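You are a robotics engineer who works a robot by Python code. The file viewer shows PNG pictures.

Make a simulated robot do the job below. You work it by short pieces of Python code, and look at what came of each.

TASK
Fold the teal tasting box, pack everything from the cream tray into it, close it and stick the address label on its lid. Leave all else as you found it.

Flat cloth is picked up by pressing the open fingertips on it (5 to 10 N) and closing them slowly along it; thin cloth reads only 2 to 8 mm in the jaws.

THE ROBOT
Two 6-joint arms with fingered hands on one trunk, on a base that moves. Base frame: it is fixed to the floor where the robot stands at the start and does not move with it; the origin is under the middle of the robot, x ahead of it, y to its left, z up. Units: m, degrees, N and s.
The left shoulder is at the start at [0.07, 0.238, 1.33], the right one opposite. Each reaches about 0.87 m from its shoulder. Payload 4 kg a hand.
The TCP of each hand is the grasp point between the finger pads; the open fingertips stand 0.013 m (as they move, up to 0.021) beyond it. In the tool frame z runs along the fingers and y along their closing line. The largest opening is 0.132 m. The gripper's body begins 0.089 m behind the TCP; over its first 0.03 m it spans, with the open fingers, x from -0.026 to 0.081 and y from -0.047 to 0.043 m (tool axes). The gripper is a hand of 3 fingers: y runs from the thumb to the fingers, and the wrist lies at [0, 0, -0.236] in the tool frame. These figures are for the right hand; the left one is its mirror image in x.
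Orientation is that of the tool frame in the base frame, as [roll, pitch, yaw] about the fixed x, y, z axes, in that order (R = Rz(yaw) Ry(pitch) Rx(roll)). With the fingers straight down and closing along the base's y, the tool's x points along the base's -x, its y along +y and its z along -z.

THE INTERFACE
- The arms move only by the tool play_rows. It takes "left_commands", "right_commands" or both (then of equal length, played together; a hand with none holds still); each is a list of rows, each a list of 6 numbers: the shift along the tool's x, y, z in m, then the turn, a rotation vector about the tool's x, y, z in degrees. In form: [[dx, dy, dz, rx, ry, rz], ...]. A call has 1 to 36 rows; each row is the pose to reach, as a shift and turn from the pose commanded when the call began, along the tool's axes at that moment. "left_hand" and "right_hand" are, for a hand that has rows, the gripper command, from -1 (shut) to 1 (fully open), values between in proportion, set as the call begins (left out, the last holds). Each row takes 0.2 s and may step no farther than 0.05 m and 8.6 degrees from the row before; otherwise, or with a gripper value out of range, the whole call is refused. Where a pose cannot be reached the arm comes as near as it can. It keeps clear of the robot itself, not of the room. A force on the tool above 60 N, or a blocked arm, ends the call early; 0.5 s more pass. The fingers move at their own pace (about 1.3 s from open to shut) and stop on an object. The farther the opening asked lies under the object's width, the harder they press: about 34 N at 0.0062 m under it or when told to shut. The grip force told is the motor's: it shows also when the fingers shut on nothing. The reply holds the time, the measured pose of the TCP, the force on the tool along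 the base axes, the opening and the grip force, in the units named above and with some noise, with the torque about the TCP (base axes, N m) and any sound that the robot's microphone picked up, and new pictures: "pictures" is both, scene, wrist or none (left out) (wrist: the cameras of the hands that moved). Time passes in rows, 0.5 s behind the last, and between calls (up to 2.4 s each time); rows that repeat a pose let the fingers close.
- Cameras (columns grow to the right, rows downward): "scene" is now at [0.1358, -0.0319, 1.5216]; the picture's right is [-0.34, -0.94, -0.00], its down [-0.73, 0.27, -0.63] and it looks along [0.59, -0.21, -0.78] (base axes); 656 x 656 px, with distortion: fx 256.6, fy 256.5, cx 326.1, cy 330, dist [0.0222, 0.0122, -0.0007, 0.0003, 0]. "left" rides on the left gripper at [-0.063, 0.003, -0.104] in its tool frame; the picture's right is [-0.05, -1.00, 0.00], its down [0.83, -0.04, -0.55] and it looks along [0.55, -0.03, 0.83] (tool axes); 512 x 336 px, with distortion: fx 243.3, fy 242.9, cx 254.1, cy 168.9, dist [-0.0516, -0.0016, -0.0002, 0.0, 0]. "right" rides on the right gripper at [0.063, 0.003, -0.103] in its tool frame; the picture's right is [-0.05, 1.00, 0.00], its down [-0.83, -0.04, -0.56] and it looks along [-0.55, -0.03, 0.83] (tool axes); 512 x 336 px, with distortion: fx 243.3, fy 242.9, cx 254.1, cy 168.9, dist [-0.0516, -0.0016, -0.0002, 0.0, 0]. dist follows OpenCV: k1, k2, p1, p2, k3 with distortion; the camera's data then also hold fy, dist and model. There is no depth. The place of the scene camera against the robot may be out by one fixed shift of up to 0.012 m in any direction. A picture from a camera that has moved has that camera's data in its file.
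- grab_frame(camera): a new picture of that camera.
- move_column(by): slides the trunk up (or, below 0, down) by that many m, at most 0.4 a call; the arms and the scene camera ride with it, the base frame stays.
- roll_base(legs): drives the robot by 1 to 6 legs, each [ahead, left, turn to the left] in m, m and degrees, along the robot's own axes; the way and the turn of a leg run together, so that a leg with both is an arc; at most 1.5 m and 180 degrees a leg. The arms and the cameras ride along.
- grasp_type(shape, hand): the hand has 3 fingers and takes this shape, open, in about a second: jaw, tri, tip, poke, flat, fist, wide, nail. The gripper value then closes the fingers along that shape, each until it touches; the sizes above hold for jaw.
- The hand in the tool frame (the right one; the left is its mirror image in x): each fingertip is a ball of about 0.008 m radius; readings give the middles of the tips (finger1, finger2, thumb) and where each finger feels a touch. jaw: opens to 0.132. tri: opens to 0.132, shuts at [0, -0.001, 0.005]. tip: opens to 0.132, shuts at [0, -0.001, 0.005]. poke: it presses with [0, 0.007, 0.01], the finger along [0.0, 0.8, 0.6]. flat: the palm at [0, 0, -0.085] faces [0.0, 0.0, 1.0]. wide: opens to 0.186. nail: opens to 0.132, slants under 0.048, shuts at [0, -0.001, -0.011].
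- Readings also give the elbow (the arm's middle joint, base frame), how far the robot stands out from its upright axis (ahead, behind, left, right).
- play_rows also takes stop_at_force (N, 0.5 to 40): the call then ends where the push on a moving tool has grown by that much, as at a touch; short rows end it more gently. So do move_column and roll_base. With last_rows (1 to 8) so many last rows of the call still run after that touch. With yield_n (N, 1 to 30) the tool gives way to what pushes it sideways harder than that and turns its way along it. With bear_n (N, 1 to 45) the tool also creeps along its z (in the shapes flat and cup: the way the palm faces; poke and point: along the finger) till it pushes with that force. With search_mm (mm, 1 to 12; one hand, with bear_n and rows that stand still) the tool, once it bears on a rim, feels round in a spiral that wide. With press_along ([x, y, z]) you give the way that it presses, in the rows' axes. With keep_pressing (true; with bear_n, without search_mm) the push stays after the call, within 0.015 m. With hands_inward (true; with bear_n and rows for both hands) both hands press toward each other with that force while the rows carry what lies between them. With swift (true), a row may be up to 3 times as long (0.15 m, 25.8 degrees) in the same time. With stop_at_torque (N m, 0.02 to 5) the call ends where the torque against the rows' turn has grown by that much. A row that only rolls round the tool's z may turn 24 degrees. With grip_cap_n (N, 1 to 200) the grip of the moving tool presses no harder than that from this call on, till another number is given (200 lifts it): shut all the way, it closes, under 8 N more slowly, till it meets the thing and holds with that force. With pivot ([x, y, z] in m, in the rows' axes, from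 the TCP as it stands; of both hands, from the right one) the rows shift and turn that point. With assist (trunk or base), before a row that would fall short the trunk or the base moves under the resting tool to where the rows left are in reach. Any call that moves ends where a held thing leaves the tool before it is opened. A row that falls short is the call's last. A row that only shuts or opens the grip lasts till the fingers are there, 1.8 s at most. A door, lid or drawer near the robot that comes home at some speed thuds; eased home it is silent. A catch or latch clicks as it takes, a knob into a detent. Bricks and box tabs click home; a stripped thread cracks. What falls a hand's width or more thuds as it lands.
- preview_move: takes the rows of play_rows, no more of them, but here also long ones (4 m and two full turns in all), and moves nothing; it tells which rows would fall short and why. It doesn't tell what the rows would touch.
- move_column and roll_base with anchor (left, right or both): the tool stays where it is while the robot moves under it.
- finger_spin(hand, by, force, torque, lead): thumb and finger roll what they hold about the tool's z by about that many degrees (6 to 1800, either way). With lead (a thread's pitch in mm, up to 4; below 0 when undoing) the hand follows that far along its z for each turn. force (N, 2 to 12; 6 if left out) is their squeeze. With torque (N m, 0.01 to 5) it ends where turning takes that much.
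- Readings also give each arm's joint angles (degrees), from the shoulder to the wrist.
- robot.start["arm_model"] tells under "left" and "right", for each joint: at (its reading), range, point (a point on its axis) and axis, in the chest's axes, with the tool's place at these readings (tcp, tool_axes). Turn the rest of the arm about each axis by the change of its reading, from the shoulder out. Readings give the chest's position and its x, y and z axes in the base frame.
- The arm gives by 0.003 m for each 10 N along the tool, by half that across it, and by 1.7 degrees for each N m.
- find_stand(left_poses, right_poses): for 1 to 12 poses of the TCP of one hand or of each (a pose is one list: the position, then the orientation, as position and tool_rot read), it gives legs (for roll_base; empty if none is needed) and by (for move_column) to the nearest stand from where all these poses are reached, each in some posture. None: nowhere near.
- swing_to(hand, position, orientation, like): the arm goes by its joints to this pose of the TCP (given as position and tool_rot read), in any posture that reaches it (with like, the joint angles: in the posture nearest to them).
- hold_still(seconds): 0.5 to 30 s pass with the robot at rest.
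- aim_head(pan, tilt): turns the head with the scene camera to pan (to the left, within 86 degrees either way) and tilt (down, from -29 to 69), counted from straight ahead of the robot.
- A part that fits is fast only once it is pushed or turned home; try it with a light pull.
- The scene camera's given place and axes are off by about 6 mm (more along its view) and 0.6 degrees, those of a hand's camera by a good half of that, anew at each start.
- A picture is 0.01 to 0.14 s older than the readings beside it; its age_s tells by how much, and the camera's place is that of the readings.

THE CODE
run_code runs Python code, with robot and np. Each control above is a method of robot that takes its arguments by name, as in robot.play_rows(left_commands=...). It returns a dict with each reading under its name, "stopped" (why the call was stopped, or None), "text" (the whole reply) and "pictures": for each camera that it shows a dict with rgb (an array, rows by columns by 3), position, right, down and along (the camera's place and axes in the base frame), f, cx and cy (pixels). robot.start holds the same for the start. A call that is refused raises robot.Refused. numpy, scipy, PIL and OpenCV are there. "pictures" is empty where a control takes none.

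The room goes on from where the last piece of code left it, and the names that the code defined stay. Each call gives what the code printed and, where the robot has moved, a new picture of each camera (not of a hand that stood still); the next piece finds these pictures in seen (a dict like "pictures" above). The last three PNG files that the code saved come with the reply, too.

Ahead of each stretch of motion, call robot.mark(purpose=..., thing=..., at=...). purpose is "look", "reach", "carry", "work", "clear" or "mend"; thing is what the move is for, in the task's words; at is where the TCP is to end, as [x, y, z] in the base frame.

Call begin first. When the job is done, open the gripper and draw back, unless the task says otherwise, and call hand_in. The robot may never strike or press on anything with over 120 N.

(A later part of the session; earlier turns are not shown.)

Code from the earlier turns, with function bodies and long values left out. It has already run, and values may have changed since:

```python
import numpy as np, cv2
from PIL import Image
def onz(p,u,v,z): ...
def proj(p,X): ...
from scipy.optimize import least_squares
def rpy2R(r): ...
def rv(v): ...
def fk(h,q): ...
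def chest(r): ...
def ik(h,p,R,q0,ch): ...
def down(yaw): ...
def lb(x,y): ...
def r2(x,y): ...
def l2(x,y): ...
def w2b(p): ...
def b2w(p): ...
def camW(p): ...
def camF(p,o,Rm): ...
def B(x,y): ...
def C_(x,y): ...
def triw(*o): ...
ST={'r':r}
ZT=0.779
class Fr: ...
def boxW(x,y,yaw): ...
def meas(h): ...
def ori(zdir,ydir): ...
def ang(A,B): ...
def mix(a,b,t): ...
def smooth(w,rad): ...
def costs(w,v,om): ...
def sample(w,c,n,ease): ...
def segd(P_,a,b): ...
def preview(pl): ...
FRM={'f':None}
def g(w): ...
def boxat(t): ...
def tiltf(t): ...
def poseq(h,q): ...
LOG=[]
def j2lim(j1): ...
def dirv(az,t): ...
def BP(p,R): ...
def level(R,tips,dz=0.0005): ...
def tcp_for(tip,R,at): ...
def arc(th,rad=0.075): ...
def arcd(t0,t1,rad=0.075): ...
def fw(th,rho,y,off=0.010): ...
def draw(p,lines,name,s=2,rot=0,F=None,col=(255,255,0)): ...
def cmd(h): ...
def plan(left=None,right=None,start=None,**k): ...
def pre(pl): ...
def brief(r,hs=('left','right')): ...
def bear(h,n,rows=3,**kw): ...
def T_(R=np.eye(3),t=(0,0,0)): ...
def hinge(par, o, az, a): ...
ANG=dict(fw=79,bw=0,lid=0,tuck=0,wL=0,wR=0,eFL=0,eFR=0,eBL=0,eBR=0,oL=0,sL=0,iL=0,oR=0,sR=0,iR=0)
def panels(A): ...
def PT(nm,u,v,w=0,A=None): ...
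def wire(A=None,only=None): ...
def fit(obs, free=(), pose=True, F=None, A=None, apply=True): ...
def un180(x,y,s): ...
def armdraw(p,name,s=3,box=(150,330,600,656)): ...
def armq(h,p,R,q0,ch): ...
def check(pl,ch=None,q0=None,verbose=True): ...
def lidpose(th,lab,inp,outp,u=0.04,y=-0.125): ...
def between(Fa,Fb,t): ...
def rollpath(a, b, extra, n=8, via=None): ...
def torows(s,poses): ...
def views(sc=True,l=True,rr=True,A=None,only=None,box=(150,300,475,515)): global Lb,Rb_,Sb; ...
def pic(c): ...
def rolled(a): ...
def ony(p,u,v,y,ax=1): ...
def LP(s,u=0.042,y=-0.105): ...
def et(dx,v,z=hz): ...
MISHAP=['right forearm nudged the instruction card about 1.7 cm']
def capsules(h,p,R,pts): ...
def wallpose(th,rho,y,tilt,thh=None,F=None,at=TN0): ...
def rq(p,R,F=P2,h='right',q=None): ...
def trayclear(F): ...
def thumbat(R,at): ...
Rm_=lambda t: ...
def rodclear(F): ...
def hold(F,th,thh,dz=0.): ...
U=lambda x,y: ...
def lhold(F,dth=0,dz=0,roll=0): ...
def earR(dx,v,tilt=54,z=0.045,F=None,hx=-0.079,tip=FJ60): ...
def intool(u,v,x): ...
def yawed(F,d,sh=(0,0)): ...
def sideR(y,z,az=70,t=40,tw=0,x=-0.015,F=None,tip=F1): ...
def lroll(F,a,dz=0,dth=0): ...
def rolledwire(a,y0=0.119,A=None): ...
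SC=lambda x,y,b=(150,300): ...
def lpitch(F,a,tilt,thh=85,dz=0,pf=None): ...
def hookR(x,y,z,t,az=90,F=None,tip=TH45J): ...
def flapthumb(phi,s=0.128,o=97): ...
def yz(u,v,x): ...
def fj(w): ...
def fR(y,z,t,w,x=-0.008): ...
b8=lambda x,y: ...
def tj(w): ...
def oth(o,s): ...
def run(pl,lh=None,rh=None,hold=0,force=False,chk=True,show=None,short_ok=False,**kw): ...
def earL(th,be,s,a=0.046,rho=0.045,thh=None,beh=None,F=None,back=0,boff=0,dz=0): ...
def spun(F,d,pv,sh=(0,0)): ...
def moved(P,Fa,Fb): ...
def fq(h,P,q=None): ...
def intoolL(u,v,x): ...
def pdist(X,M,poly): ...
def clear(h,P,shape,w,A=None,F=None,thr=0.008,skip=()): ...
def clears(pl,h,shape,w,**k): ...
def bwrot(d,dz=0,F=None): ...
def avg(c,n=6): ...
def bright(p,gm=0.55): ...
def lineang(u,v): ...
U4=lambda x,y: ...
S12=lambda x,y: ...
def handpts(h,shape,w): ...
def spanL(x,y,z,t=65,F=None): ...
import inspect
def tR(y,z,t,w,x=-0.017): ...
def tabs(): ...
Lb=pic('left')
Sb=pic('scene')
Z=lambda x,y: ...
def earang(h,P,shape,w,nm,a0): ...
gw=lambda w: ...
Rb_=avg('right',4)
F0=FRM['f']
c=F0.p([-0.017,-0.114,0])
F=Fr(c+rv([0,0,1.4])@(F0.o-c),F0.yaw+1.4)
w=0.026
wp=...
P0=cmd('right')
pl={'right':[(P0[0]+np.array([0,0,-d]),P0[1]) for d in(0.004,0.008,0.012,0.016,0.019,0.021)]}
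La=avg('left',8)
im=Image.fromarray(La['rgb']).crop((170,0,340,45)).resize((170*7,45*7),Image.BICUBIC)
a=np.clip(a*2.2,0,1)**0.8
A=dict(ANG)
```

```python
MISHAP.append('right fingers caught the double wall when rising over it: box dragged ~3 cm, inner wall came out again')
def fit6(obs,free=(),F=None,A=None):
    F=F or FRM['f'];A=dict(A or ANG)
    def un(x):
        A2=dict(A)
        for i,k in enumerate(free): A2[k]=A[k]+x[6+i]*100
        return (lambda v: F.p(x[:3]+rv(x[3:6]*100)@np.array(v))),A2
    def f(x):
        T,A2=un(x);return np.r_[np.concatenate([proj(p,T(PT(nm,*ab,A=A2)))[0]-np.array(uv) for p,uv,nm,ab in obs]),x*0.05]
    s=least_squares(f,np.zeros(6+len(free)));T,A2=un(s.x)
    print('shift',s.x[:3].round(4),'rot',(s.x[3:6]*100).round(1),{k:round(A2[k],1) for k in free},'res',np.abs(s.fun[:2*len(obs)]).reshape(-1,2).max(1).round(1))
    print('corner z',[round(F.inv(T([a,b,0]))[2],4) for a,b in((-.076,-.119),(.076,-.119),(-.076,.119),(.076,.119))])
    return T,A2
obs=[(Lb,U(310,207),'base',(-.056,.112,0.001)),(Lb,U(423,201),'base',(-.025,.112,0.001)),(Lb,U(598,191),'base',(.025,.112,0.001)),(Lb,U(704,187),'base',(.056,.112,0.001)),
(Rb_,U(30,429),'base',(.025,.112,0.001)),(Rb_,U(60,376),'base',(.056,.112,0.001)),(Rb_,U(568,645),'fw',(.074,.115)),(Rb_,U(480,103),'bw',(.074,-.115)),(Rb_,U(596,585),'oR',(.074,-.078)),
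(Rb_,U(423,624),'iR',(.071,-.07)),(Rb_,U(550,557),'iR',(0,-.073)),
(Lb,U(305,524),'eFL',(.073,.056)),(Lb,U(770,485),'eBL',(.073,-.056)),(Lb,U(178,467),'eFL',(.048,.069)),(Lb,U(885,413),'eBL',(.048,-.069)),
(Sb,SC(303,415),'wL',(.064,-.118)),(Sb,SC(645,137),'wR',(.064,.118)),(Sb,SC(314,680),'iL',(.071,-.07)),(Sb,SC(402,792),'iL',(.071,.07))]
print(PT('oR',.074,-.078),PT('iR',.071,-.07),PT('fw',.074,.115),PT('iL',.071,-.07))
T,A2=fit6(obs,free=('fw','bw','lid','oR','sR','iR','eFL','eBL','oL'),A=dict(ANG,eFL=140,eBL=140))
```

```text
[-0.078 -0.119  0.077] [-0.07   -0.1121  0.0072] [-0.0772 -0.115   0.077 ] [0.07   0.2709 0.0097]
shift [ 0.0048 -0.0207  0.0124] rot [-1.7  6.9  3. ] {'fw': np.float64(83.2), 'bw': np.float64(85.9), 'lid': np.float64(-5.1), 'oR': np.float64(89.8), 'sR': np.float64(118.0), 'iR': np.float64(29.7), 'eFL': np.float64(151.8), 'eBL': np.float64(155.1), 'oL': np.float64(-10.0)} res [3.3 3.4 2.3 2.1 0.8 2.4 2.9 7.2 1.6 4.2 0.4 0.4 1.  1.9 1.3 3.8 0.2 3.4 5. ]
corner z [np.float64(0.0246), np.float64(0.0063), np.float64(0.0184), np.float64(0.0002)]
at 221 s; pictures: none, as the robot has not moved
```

```python
F0=FRM['f'];F=Fr(F0.p([0.004,-0.0207,0]),F0.yaw+3.0);FRM['f']=F
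ANG.update(fw=83,bw=86,lid=-4,eFL=85,eBL=85,sR=70,iR=78,oL=2.5)
brief(ST['r'])
wr=[tR(-0.131,0.045,9,0.04,x=-0.012),tR(-0.1295,0.025,9,0.04,x=-0.012)]
wl=[spanL(0,0.11,0.04,54),spanL(0,0.152,0.042,62)]
pl=plan(left=wl,right=wr,v=0.016,rad=0.02)
check(pl);print(F.inv(pl['right'][-1][0]+pl['right'][-1][1]@fj(0.04)))
robot.mark(purpose='mend',thing='right inner wall of the tasting box',at=wr[-1][0].tolist())
r=run(pl,rh=g(0.04),force=True)
views(box=(150,300,475,530))
```

```text
left p [0.0013 0.0737 0.0406] F [ 0.3  0.3 -0.4] w 0.0674 g 0.0 tips [[0.0422, 0.0586, 0.0473], [0.0436, 0.0735, 0.0275], [-0.0416, 0.0742, 0.0386]]
   touch [[0.0624, 0.0697, 0.0564], None, [-0.0473, 0.063, 0.0364]]
right p [-0.0116 -0.1121  0.0721] F [-0.7 -0.8  0.1] w 0.0186 g 0.4 tips [[-0.0228, -0.0927, 0.0682], [0.0016, -0.0941, 0.0678], [-0.0129, -0.1315, 0.0647]]
   touch [[-0.023, -0.0998, 0.0646], [-0.0004, -0.1002, 0.0643], [-0.0122, -0.1237, 0.0662]]
   stops so far : 1, the hardest at 61 N
left 6 rows ikerr 0.000 card 0.288 rods 0.194 q [ -5.   3.   0.  59.  81. -55. -25.] j2margin 4 j4min 59 |j5|max 81 |j6| 52-55 |j7|max 25
right 6 rows ikerr 0.000 card 0.107 rods 0.389 q [  27.   -5.    0.   41.    4.  -72. -115.] j2margin 6 j4min 41 |j5|max 4 |j6| 72-80 |j7|max 115
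[-0.012  -0.0731  0.0331]
left p [0.0019 0.1519 0.0426] F [ 0.1 -0.6  0. ] w 0.0687 g 0.0 tips [[0.0454, 0.1404, 0.0505], [0.0441, 0.1526, 0.0292], [-0.0414, 0.1484, 0.0411]]
right p [-0.0121 -0.1005  0.0341] F [0.2 0.5 0.5] w 0.0405 g 0.1 tips [[-0.0238, -0.0715, 0.0336], [-0.0004, -0.072, 0.0322], [-0.0125, -0.1284, 0.0253]]
   touch [None, [0.0001, -0.0776, 0.0287], None]
   stops so far : 1, the hardest at 61 N
at 223 s; pictures: scene, right, left, a.png, b.png, c.png
```

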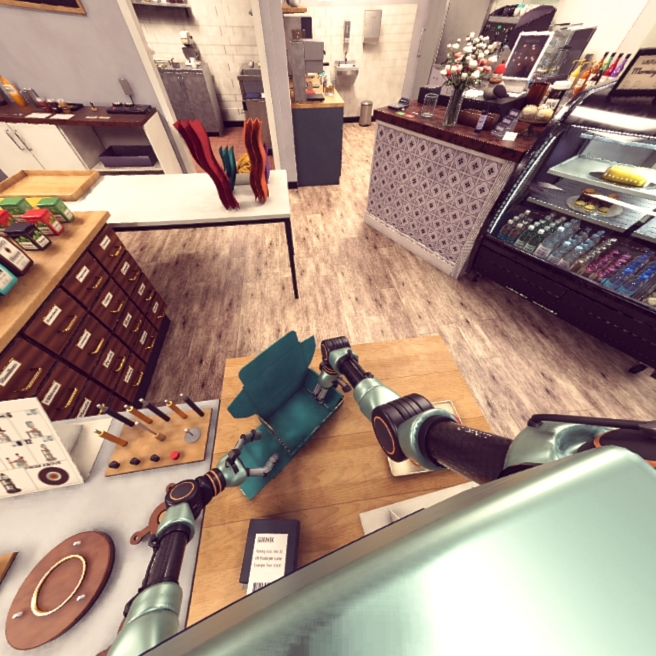

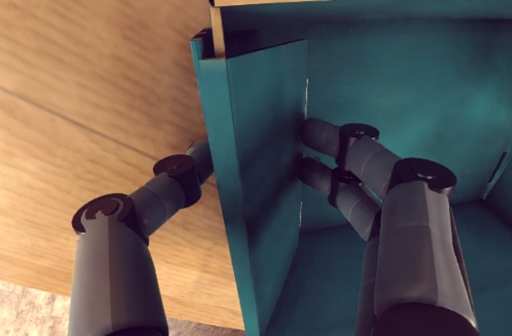

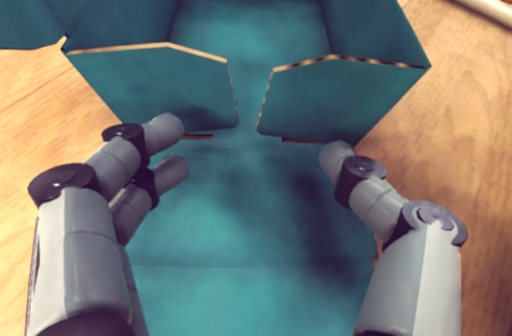

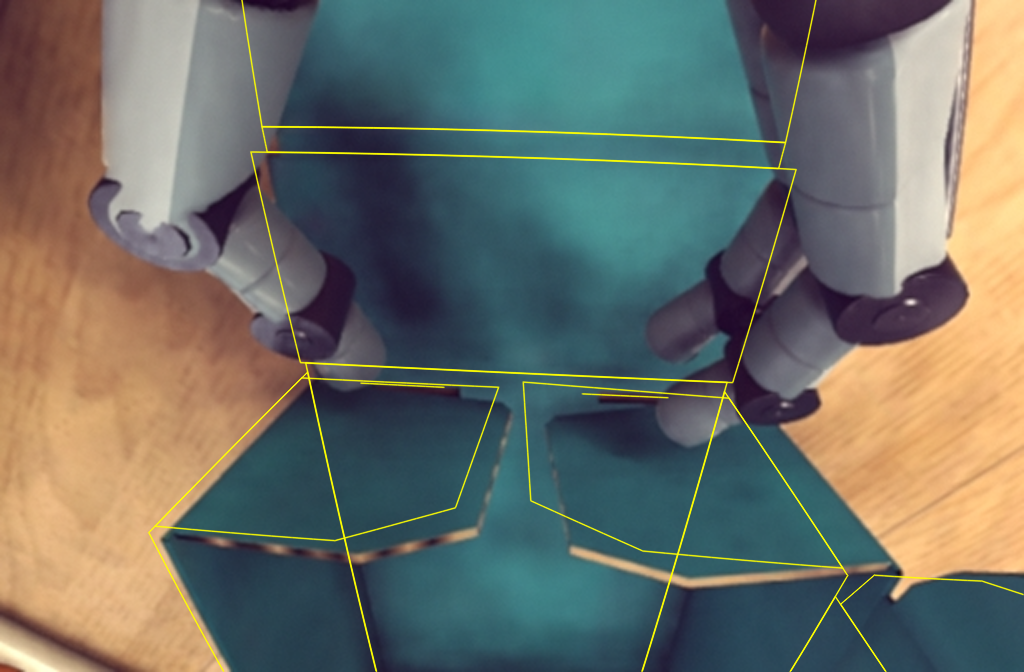

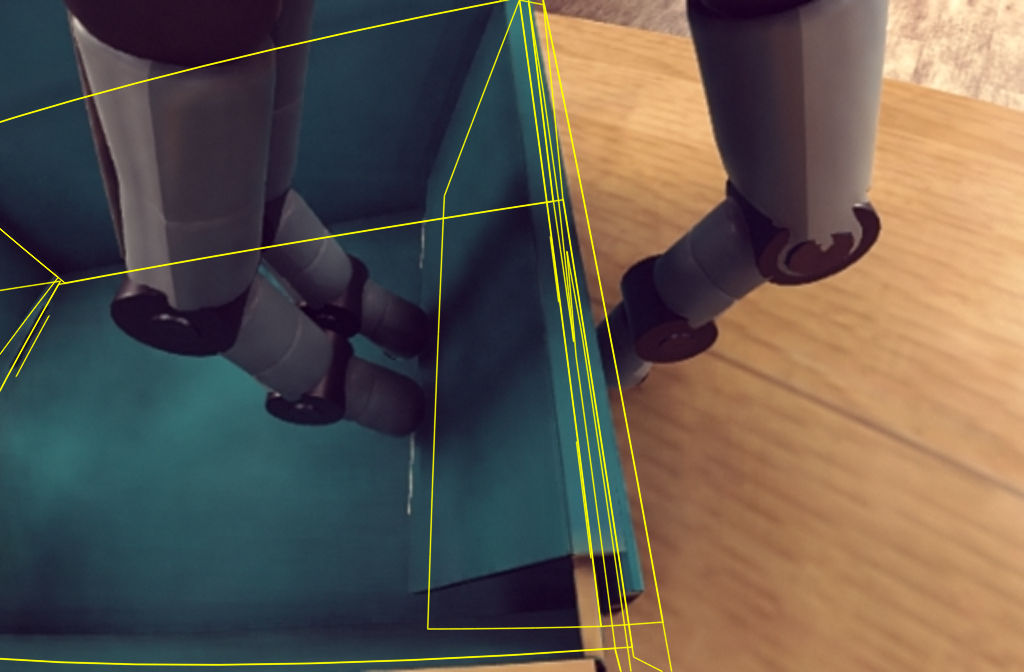

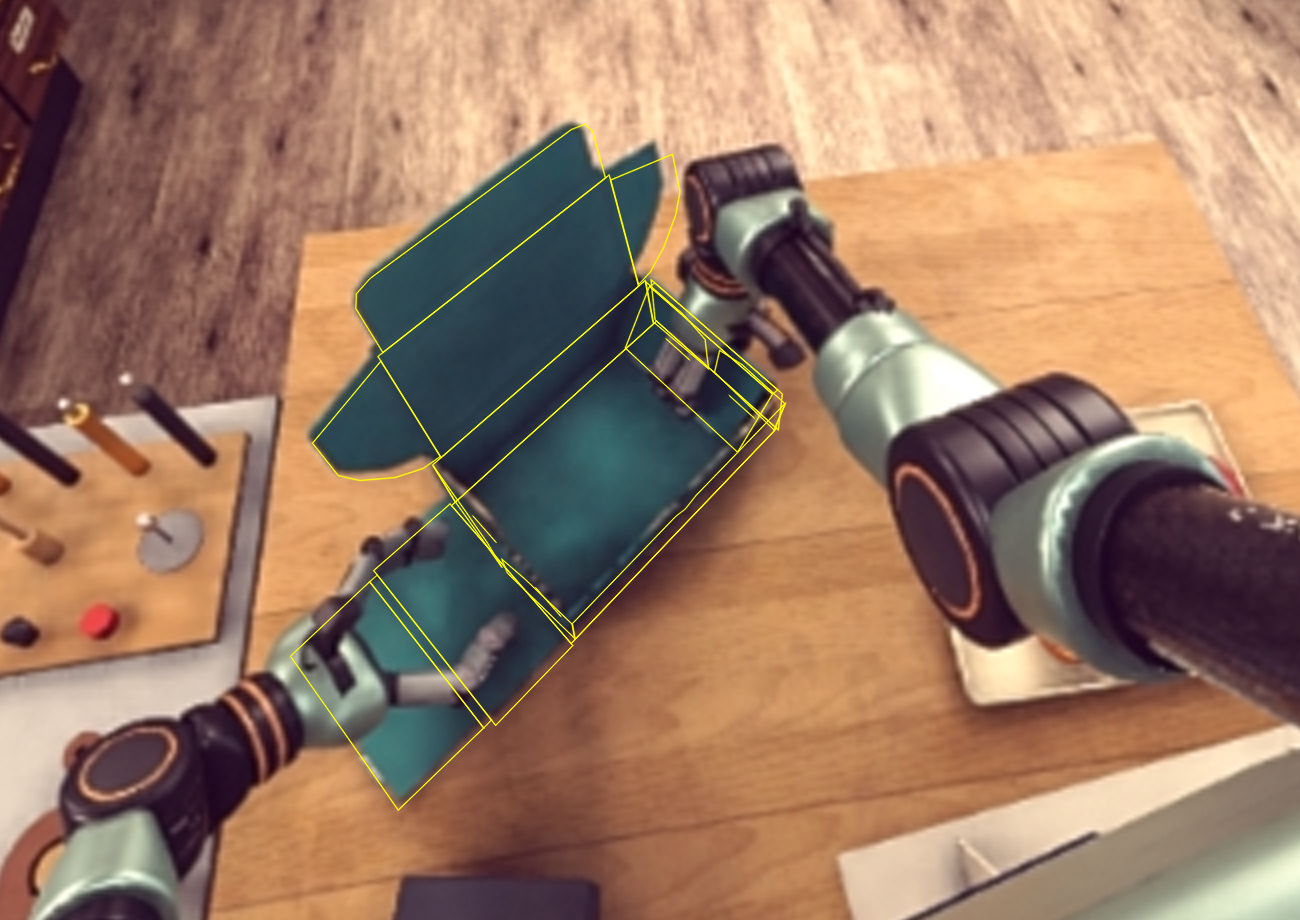

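```python
obs=[(Lb,U(459,396),'base',(-.025,.112,0.001)),(Lb,U(598,398),'base',(.025,.112,0.001)),(Lb,U(164,540),'fw',(.074,-.115)),(Lb,U(895,572),'bw',(.074,.115)),
(Rb_,U(601,666),'fw',(.074,.115)),(Rb_,U(636,596),'oR',(.074,-.078)),(Rb_,U(411,593),'iR',(.071,-.07)),
(Lb,U(480,533),'eFL',(.073,.056)),(Lb,U(570,551),'eBL',(.073,-.056)),(Lb,U(355,557),'eFL',(.048,.069)),(Lb,U(688,584),'eBL',(.048,-.069)),(Lb,U(510,408),'eFL',(.073,.004)),(Lb,U(548,420),'eBL',(.073,-.004)),
(Sb,SC(310,436),'wL',(.064,-.118)),(Sb,SC(655,142),'wR',(.064,.118)),(Sb,SC(398,802),'iL',(.071,.07))]
T,A2=fit6(obs,free=('fw','bw','lid','oR','iR','eFL','eBL','oL'),A=dict(ANG,eFL=97,eBL=97))
F=fit(obs,free=('fw','bw','lid','oR','iR','eFL','eBL','oL'),A=dict(ANG,eFL=97,eBL=97))
brief(ST['r'])
```

```text
shift [0.006  0.001  0.0065] rot [-1.8  0.2  0.5] {'fw': np.float64(84.1), 'bw': np.float64(82.4), 'lid': np.float64(1.1), 'oR': np.float64(90.2), 'iR': np.float64(78.0), 'eFL': np.float64(91.8), 'eBL': np.float64(94.2), 'oL': np.float64(1.3)} res [2.6 0.9 1.3 2.7 1.5 1.1 0.2 1.2 1.9 3.7 0.4 2.3 4.7 3.5 0.7 1.2]
corner z [np.float64(0.0105), np.float64(0.0101), np.float64(0.0029), np.float64(0.0025)]
shift [0.0067 0.0028] dyaw 0.6 {'fw': np.float64(83.2), 'bw': np.float64(82.1), 'lid': np.float64(0.3), 'oR': np.float64(90.3), 'iR': np.float64(76.3), 'eFL': np.float64(93.9), 'eBL': np.float64(96.9), 'oL': np.float64(-1.3)} res px [6.9 5.2 5.3 3.9 5.7 0.6 0.  0.2 0.3 4.1 0.7 2.6 3.4 2.6 1.6 1.8] W [0.5163 0.0467] 38.6
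left p [-0.0033  0.1492  0.0426] F [ 0.1 -0.6  0. ] w 0.0687 g 0.0 tips [[0.0401, 0.1372, 0.0505], [0.0389, 0.1494, 0.0292], [-0.0466, 0.1461, 0.0411]]
right p [-0.0198 -0.1031  0.0341] F [0.2 0.5 0.5] w 0.0405 g 0.1 tips [[-0.0312, -0.074, 0.0336], [-0.0078, -0.0747, 0.0322], [-0.0205, -0.131, 0.0253]]
   touch [None, [-0.0074, -0.0803, 0.0287], None]
   stops so far : 1, the hardest at 61 N
at 223 s; pictures: none, as the robot has not moved
```

```python
F=Fr(F.p([0,-0.001,0]),F.yaw);FRM['f']=F
P0=cmd('left');Pa=spanL(0,0.146,0.04,65);Pg=spanL(0,0.101,0.04,65)
pl={'left':[mix(P0,Pa,u) for u in(0.3,0.65,1)]+[mix(Pa,Pg,u) for u in(0.12,0.45,0.8,1)]}
clears(pl,'left','wide',0.186,thr=0.005);check(pl)
robot.mark(purpose='mend',thing='front and back walls of the tasting box',at=Pg[0].tolist())
r=run(pl,lh=1,force=True,show=('left','right'))
t=[F.inv(np.array(r['left_position'])+rpy2R(r['left_tool_rot'])@np.array(x)) for x in r['left_fingertips']]
if not r['stopped'] and np.linalg.norm(r['left_force'])<3:
    r=run({'left':[Pg]*7},lh=gw(0.146),grip_cap_n=9,force=True,show=('left','right'))
views(A=dict(ANG,fw=90,bw=90),box=(150,300,475,530))
```

```text
row 7 bw-f21 3, eBL-f21 3, wL-f21 5
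left 7 rows ikerr 0.000 card 0.318 rods 0.200 q [  2.  -1.   0.  49.  84. -53. -31.] j2margin 8 j4min 49 |j5|max 87 |j6| 53-56 |j7|max 31
left p [-0.0005  0.1014  0.0401] F [-0.7 -0.5  0.3] w 0.1855 g 0.1 tips [[0.1016, 0.1076, 0.0554], [0.1014, 0.1178, 0.0345], [-0.1023, 0.1153, 0.0469]]
right p [-0.0197 -0.1022  0.0342] F [0.6 0.4 0.2] w 0.0407 g 0.0 tips [[-0.031, -0.0731, 0.0337], [-0.0075, -0.073, 0.0328], [-0.0203, -0.1301, 0.0254]]
   touch [None, [-0.0071, -0.0796, 0.0283], None]
   stops so far : 1, the hardest at 61 N
left p [0.0005 0.1032 0.0403] Fmean [-0.05  2.09  1.31] w 0.1569 g 9.1 tips [[0.0845, 0.0982, 0.0514], [0.0823, 0.1089, 0.0295], [-0.0863, 0.1059, 0.0422]]
   touch [[0.0743, 0.1124, 0.0578], [0.0762, 0.1114, 0.0315], [-0.0804, 0.1091, 0.0432]]
right p [-0.0197 -0.1026  0.0344] Fmean [ 0.19 -1.11  0.49] w 0.0414 g 0.2 tips [[-0.031, -0.0736, 0.0339], [-0.0066, -0.0732, 0.0335], [-0.0206, -0.1317, 0.0265]]
   touch [None, [-0.007, -0.0805, 0.0282], [-0.0195, -0.1242, 0.0259]]
   stops so far : 1, the hardest at 61 N
at 227 s; pictures: scene, left, a.png, b.png, c.png
```

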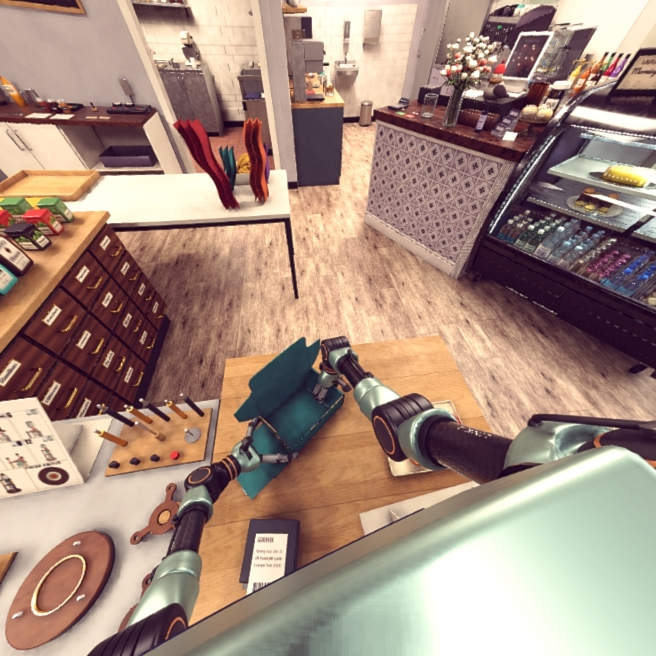

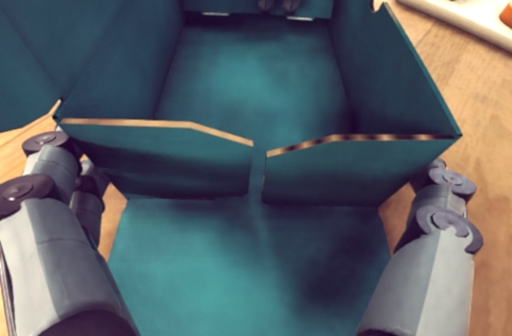

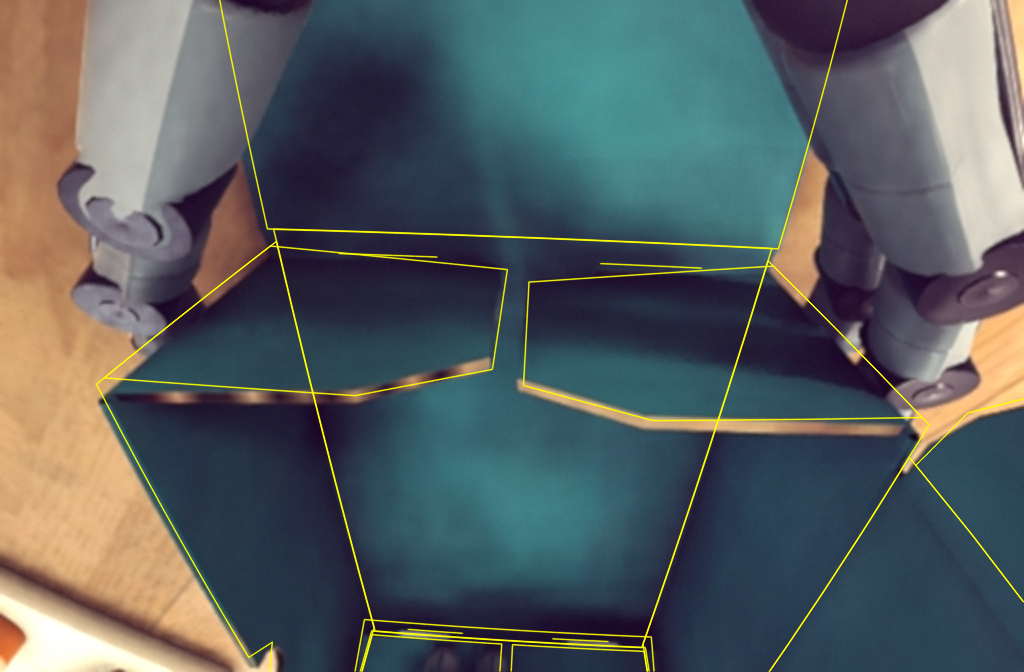

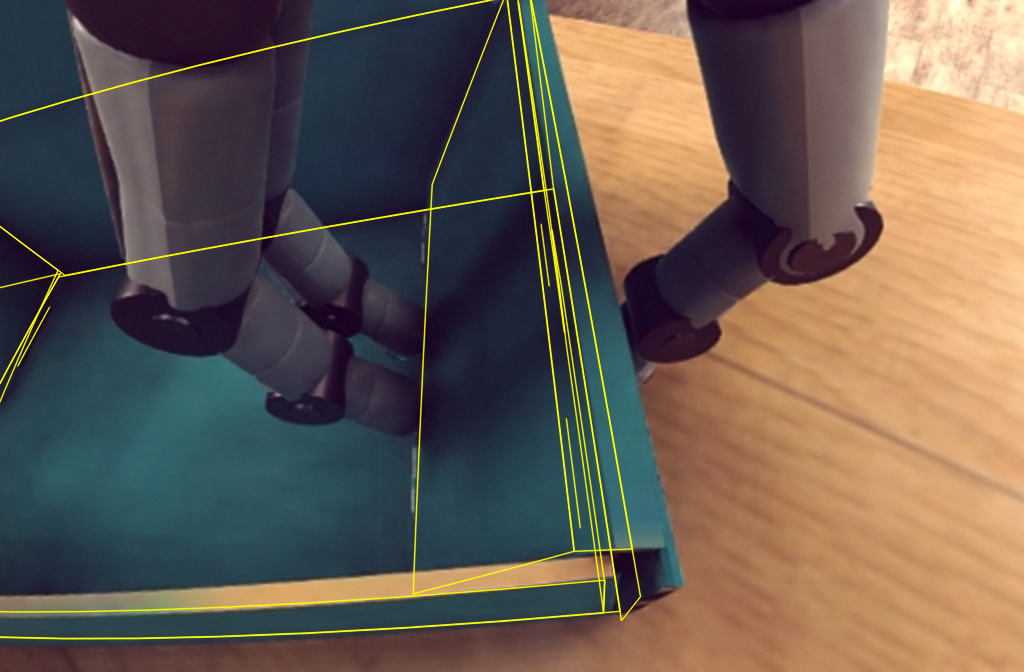

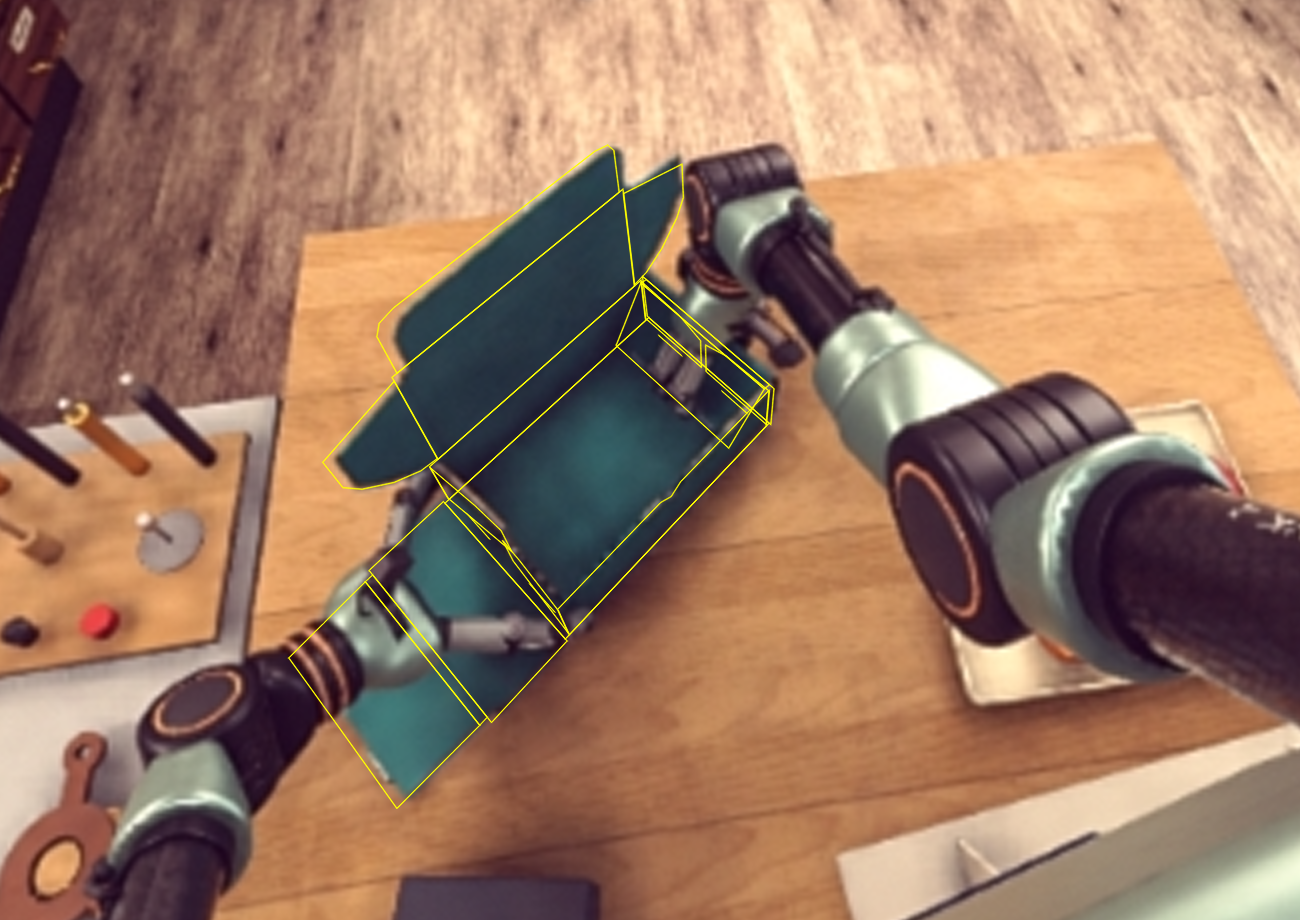

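```python
P0=cmd('right')
P1=tR(-0.1295,0.025,7,0.011,x=-0.014)
robot.mark(purpose='mend',thing='right inner wall of the tasting box',at=P1[0].tolist())
pl={'right':[mix(P0,P1,u) for u in(0.25,0.5,0.75,1,1,1,1)]}
r=run(pl,rh=-1,grip_cap_n=26,show=('left','right'),force=True)
if r['right_width']<0.018:
    P0=cmd('right');pl={'right':[(P0[0]+np.array([0,0,-d]),P0[1]) for d in(0.005,0.01,0.014,0.016)]}
    r=run(pl,show=('left','right'),force=True)
tabs()
```

```text
left p [0.0013 0.1037 0.0402] Fmean [0.9  3.79 3.87] w 0.1559 g 9.2 tips [[0.0853, 0.0992, 0.0514], [0.0826, 0.109, 0.0291], [-0.0855, 0.1061, 0.042]]
   touch [[0.0757, 0.1128, 0.0571], [0.0766, 0.1127, 0.0319], [-0.0786, 0.1086, 0.0442]]
right p [-0.0136 -0.1188  0.0308] Fmean [-1.91 -4.54  0.1 ] w 0.0144 g 26.2 tips [[-0.026, -0.1104, 0.0286], [-0.0011, -0.1102, 0.029], [-0.0141, -0.1306, 0.0272]]
   touch [[-0.0247, -0.1157, 0.0292], [-0.002, -0.1155, 0.0289], [-0.0139, -0.1249, 0.0276]]
   stops so far : 1, the hardest at 61 N
left p [-0.0005  0.1039  0.0408] F [3.5 1.8 0. ] w 0.1562 g 9.4 tips [[0.0836, 0.0992, 0.0521], [0.0808, 0.1099, 0.0303], [-0.0873, 0.1064, 0.0425]]
   touch [[0.0729, 0.1129, 0.0577], [0.0746, 0.1127, 0.0324], [-0.0803, 0.1084, 0.0432]]
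right p [-0.0139 -0.1211  0.0242] F [-8.9 -4.8 23.1] w 0.015 g 25.9 tips [[-0.0257, -0.1116, 0.0226], [-0.0013, -0.1109, 0.0223], [-0.0138, -0.1317, 0.0218]]
   touch [[-0.0249, -0.117, 0.0222], [-0.0019, -0.1162, 0.0224], [-0.0139, -0.1265, 0.0216]]
   stops so far : 1, the hardest at 61 N
at 230 s; pictures: scene, right, a.png
```

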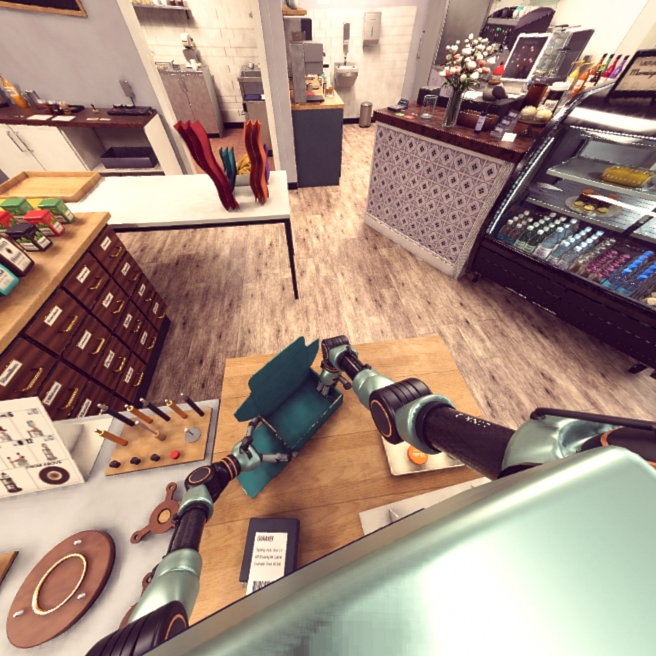

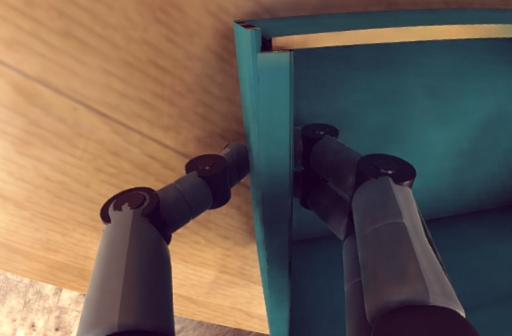

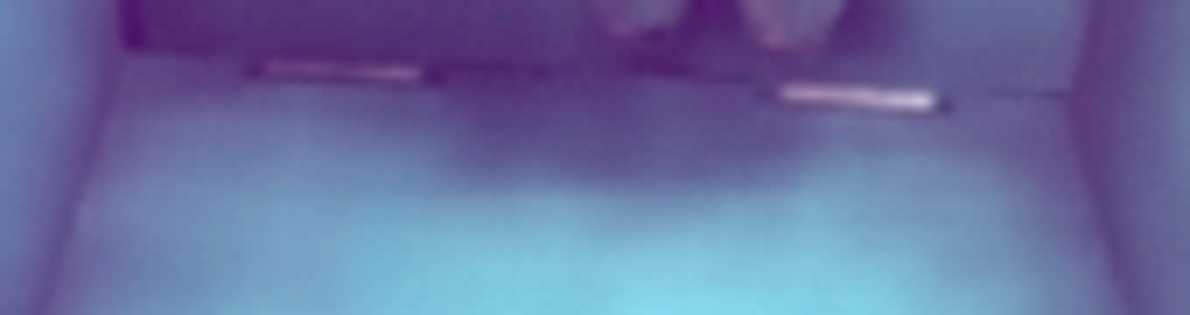

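```python
F=Fr(F.p([0,-0.0055,0]),F.yaw);FRM['f']=F
ANG.update(fw=90,bw=90,sR=82,iR=98,oR=90,eFL=92,eBL=94)
w=0.04
P0=cmd('right');Pu=fR(-0.087,0.098,7,w,x=-0.008)
print(F.inv(P0[0]),F.inv(Pu[0]))
pl={'right':[mix(P0,Pu,u) for u in(0.04,0.1,0.25,0.5,0.75,0.92,1)]}
robot.mark(purpose='reach',thing='top of the right double wall',at=Pu[0].tolist())
r=run(pl,rh=g(w),force=True,show=('left','right'))
Rb_=avg('right',4);draw(Rb_,wire(only=('fw','bw','oR','sR','iR')),'b.png',2,180)
tabs()
```

```text
[-0.014  -0.1101  0.0151] [-0.008  -0.1154  0.0997]
left p [-0.0019  0.1079  0.0393] F [ 0.3 -0.2  2.1] w 0.1574 g 9.0 tips [[0.0826, 0.1038, 0.0506], [0.0797, 0.1124, 0.0286], [-0.0898, 0.1117, 0.0412]]
   touch [[0.0725, 0.117, 0.0566], [0.072, 0.1156, 0.0314], [-0.0823, 0.1144, 0.0426]]
right p [-0.0085 -0.115   0.1   ] F [-0.8  0.4  1. ] w 0.0408 g 0.1 tips [[-0.02, -0.0873, 0.0989], [0.0033, -0.0864, 0.0986], [-0.0091, -0.1433, 0.0925]]
   stops so far : 1, the hardest at 61 N
at 232 s; pictures: scene, right, b.png, a.png
```

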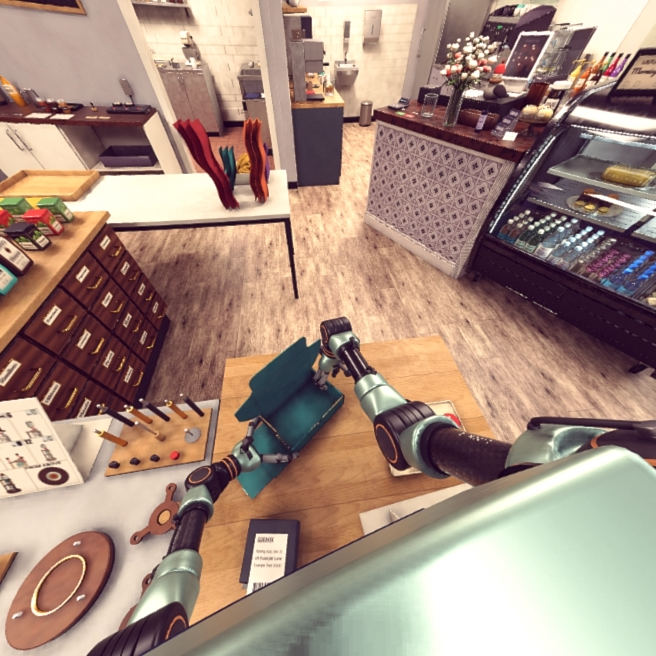

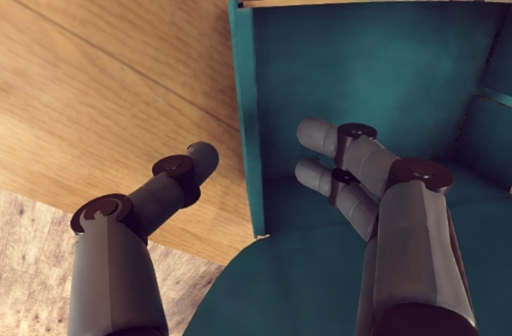

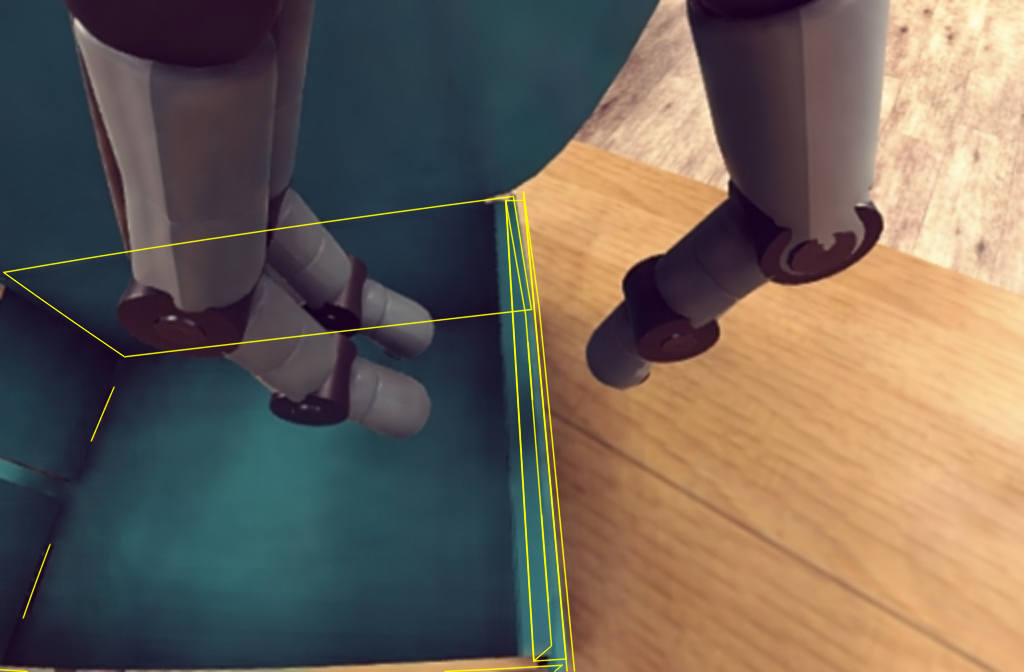

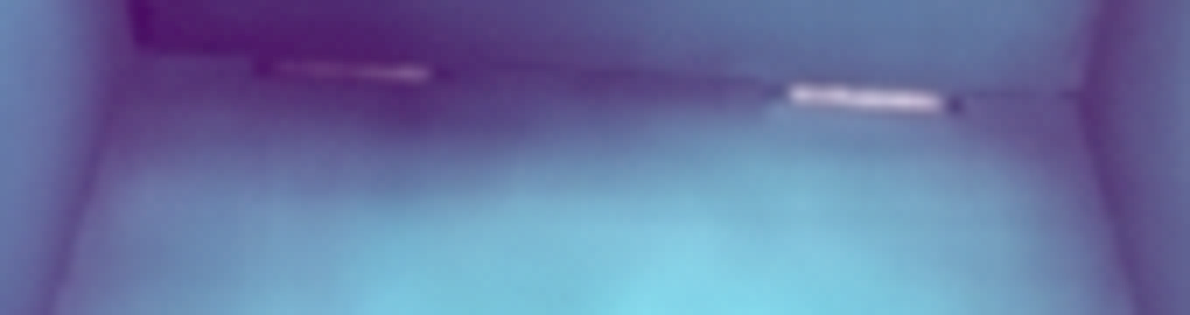

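```python
r=ST['r'];p,R=meas('right')
for t in r['right_fingertips']:
    uv=proj(Rb_,p+R@np.array(t))[0];print('tip at',(511-uv[0])*2+0.5,(335-uv[1])*2+0.5)
print([F.inv(onz(Rb_,*U(*q),ZT+0.079)).round(4).tolist() for q in((507,420),(542,420),(519,655),(556,655),(497,205),(519,205))])
a=np.array(Image.fromarray(Rb_['rgb']).rotate(180).resize((2048,1344),Image.BICUBIC).crop((700,350,1400,1344))).astype(float)/255
Image.fromarray((np.clip(a*1.6,0,1)**0.8*255).astype(np.uint8)).save('b.png')
```

```text
tip at 407.03684343723285 408.03517879596797
tip at 410.4575629421021 329.180104886118
tip at 632.1302264640426 357.82205240664354
[[-0.0166, -0.1088, 0.079], [-0.0176, -0.1184, 0.079], [-0.0717, -0.109, 0.079], [-0.0721, -0.117, 0.079], [0.0701, -0.1088, 0.079], [0.0685, -0.117, 0.079]]
at 232 s; pictures: b.png
```

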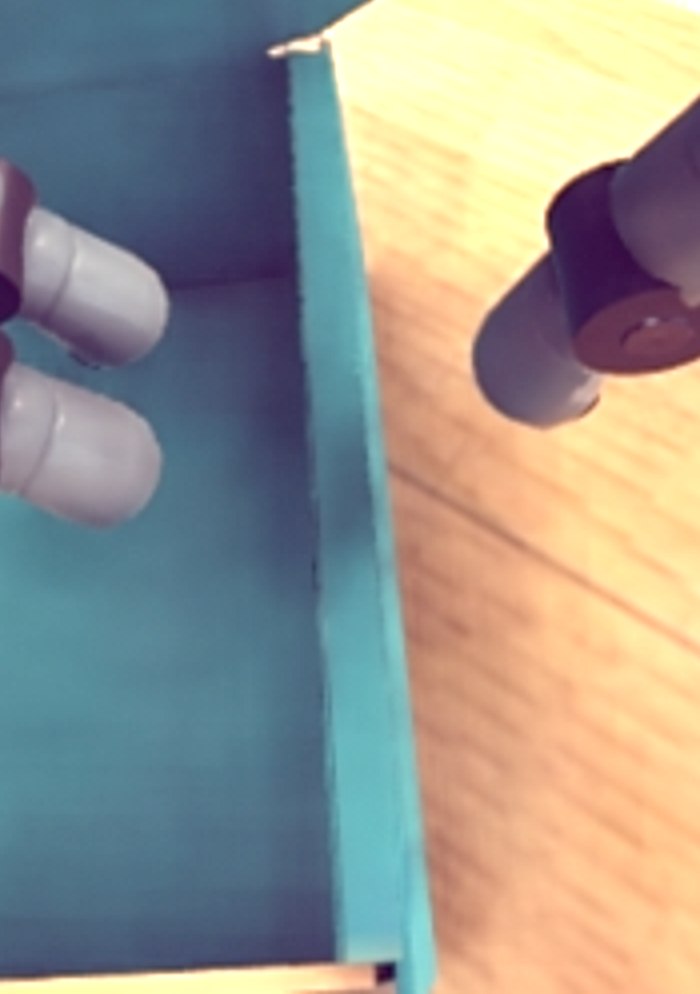

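```python
Pa=fR(-0.1135,0.096,7,w,x=-0.002);Pb=fR(-0.1135,0.089,7,w,x=-0.002)
d=F.R@np.array([-0.35,0.05,-1.0])
pl={'right':[mix(cmd('right'),Pa,0.5),Pa,Pb]}
r=run(pl)
pl={'right':[(Pb[0]+d*s,Pb[1]) for s in(0.004,0.008,0.012,0.016,0.019,0.021)]}
robot.mark(purpose='work',thing='tabs of the right inner wall',at=pl['right'][-1][0].tolist())
if 'right_touch' not in r:
    r=run(pl,stop_at_force=30,show=('left','right'),force=True)
tabs()
```

```text
right p [-0.0025 -0.1421  0.0923] F [-0.7 -0.3 -1.4] w 0.0408 g 0.1 tips [[-0.014, -0.1144, 0.0912], [0.0093, -0.1135, 0.0909], [-0.0031, -0.1704, 0.0847]]
   stops so far : 1, the hardest at 61 N
STOPPED: stopped in row 6 (right hand): the force on the tool changed by as much as was asked; the commanded pose now l
left p [-0.0018  0.1077  0.0392] F [2.1 0.3 1.9] w 0.1575 g 8.9 tips [[0.0801, 0.1033, 0.0507], [0.0781, 0.1119, 0.0281], [-0.0897, 0.1113, 0.041]]
   touch [[0.0713, 0.1147, 0.0555], [0.0729, 0.1156, 0.0312], [-0.083, 0.1121, 0.0429]]
right p [-0.002  -0.1421  0.0894] F [-0.2 -0.2  6.8] w 0.0392 g 0.1 tips [[-0.0141, -0.1123, 0.0882], [0.0095, -0.1124, 0.0879], [-0.0026, -0.1703, 0.0813]]
   touch [[-0.0138, -0.1125, 0.0792], [0.0091, -0.1123, 0.0792], None]
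   stops so far : 1, the hardest at 61 N
at 235 s; pictures: scene, right, a.png
```

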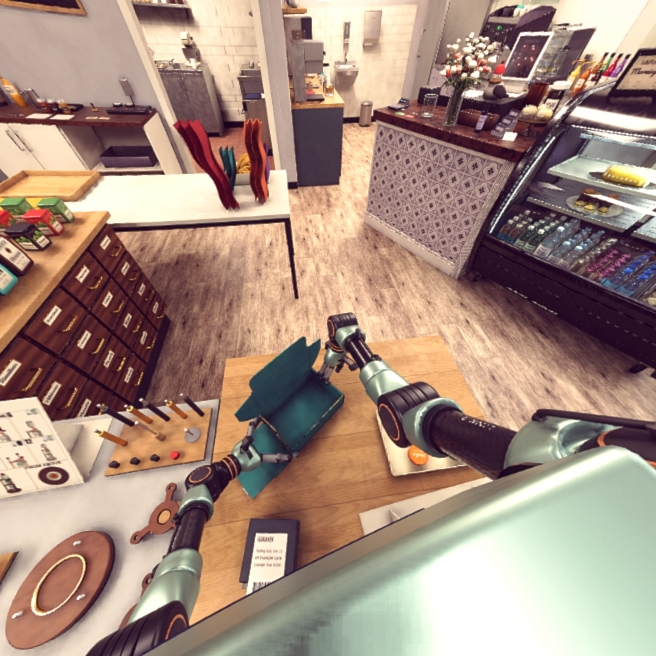

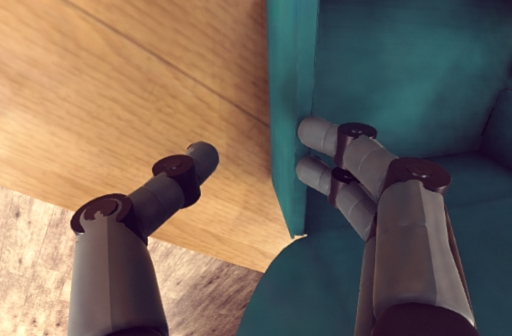

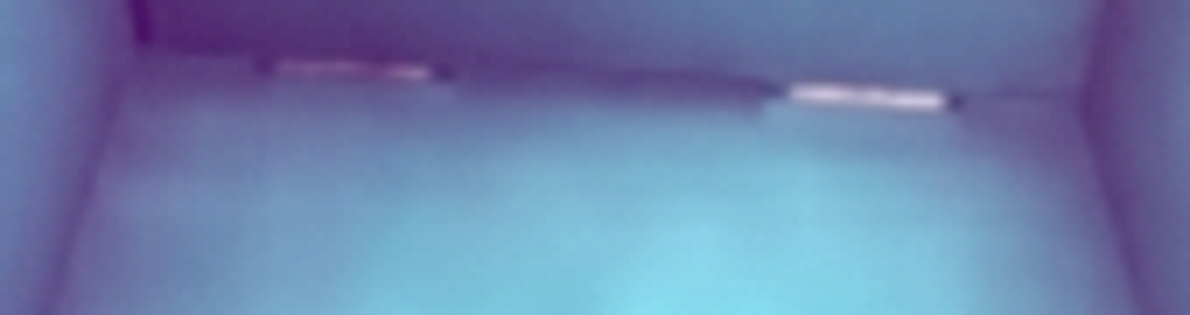

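```python
print(r['text'])
print([i for i,t in enumerate(LOG) if any(k in t.lower() for k in('click','sound','heard','thud'))],len(LOG))
print(list(robot.start.keys()));print(list(r.keys()))
```

```text
time: 234.6
left_position: [0.9357, -0.2796, 0.8182]
left_tool_rot: [-180.0, 65.0, 119.5]
left_force: [1.7, 1.3, 1.9]
left_ft_torque: [0.03, 0.0, 0.05]
left_width: 0.1575
left_finger_force: 8.9
left_shape: wide
left_fingertips: [[-0.0122, 0.0819, -0.001], [0.0119, 0.0799, 0.0007], [-0.0002, -0.0879, -0.0039]]
left_touch: [[-0.0117, 0.0731, -0.0134], [0.0107, 0.0747, -0.0039], [-0.0015, -0.0812, -0.0055]]
left_joint angles: [1.4, -1.2, 0.0, 50.1, 83.7, -53.7, -30.6]
left_elbow: [0.6033, -0.101, 1.1391]
right_position: [1.0589, -0.4969, 0.8684]
right_tool_rot: [171.7, 0.3, -150.5]
right_force: [-0.1, -0.3, 6.8]
right_ft_torque: [0.12, 0.19, 0.03]
right_width: 0.0392
right_finger_force: 0.1
right_shape: jaw
right_fingertips: [[0.0121, 0.0293, 0.0054], [-0.0115, 0.0292, 0.0058], [0.0006, -0.029, 0.004]]
right_touch: [[0.0119, 0.0278, 0.0143], [-0.011, 0.0281, 0.0145], -]
right_joint angles: [29.4, -1.8, 0.0, 49.3, 6.2, -81.9, -116.8]
right_elbow: [0.7718, -0.5497, 1.1938]
right joints allow a turn about the tool's z of: [280.0, -50.0]
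trunk travel left (down, up): [-0.904, 0.036]
robot x, y, heading: [0.504, -0.3369, 2.7]
stands out: [0.597, 0.268, 0.294, 0.294]
chest position: [0.5079, -0.336, 1.4583]
chest axes: [[0.9988, 0.0495, -0.0009], [-0.0495, 0.9988, -0.0002], [0.0009, 0.0002, 1.0]]
head pan, tilt: [-20.1, 51.1]
stops so far: 1, the hardest at 61 N
stopped in row 6 (right hand): the force on the tool changed by as much as was asked; the commanded pose now lies on the row's line, as far along as the tool got
[] 102
['stopped', 'text', 'time', 'left_position', 'left_tool_rot', 'left_force', 'left_ft_torque', 'left_width', 'left_finger_force', 'left_shape', 'left_fingertips', 'left_joint angles', 'left_elbow', 'right_position', 'right_tool_rot', 'right_force', 'right_ft_torque', 'right_width', 'right_finger_force', 'right_shape', 'right_fingertips', 'right_joint angles', 'right_elbow', 'trunk travel left (down, up)', 'robot x, y, heading', 'stands out', 'chest position', 'chest axes', 'head pan, tilt', 'pictures', 'arm_model']
['stopped', 'text', 'time', 'left_position', 'left_tool_rot', 'left_force', 'left_ft_torque', 'left_width', 'left_finger_force', 'left_shape', 'left_fingertips', 'left_touch', 'left_joint angles', 'left_elbow', 'right_position', 'right_tool_rot', 'right_force', 'right_ft_torque', 'right_width', 'right_finger_force', 'right_shape', 'right_fingertips', 'right_touch', 'right_joint angles', 'right_elbow', "right joints allow a turn about the tool's z of", 'trunk travel left (down, up)', 'robot x, y, heading', 'stands out', 'chest position', 'chest axes', 'head pan, tilt', 'stops so far', 'stopped in row 6 (right hand)', 'pictures']
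at 235 s; pictures: none, as the robot has not moved
```

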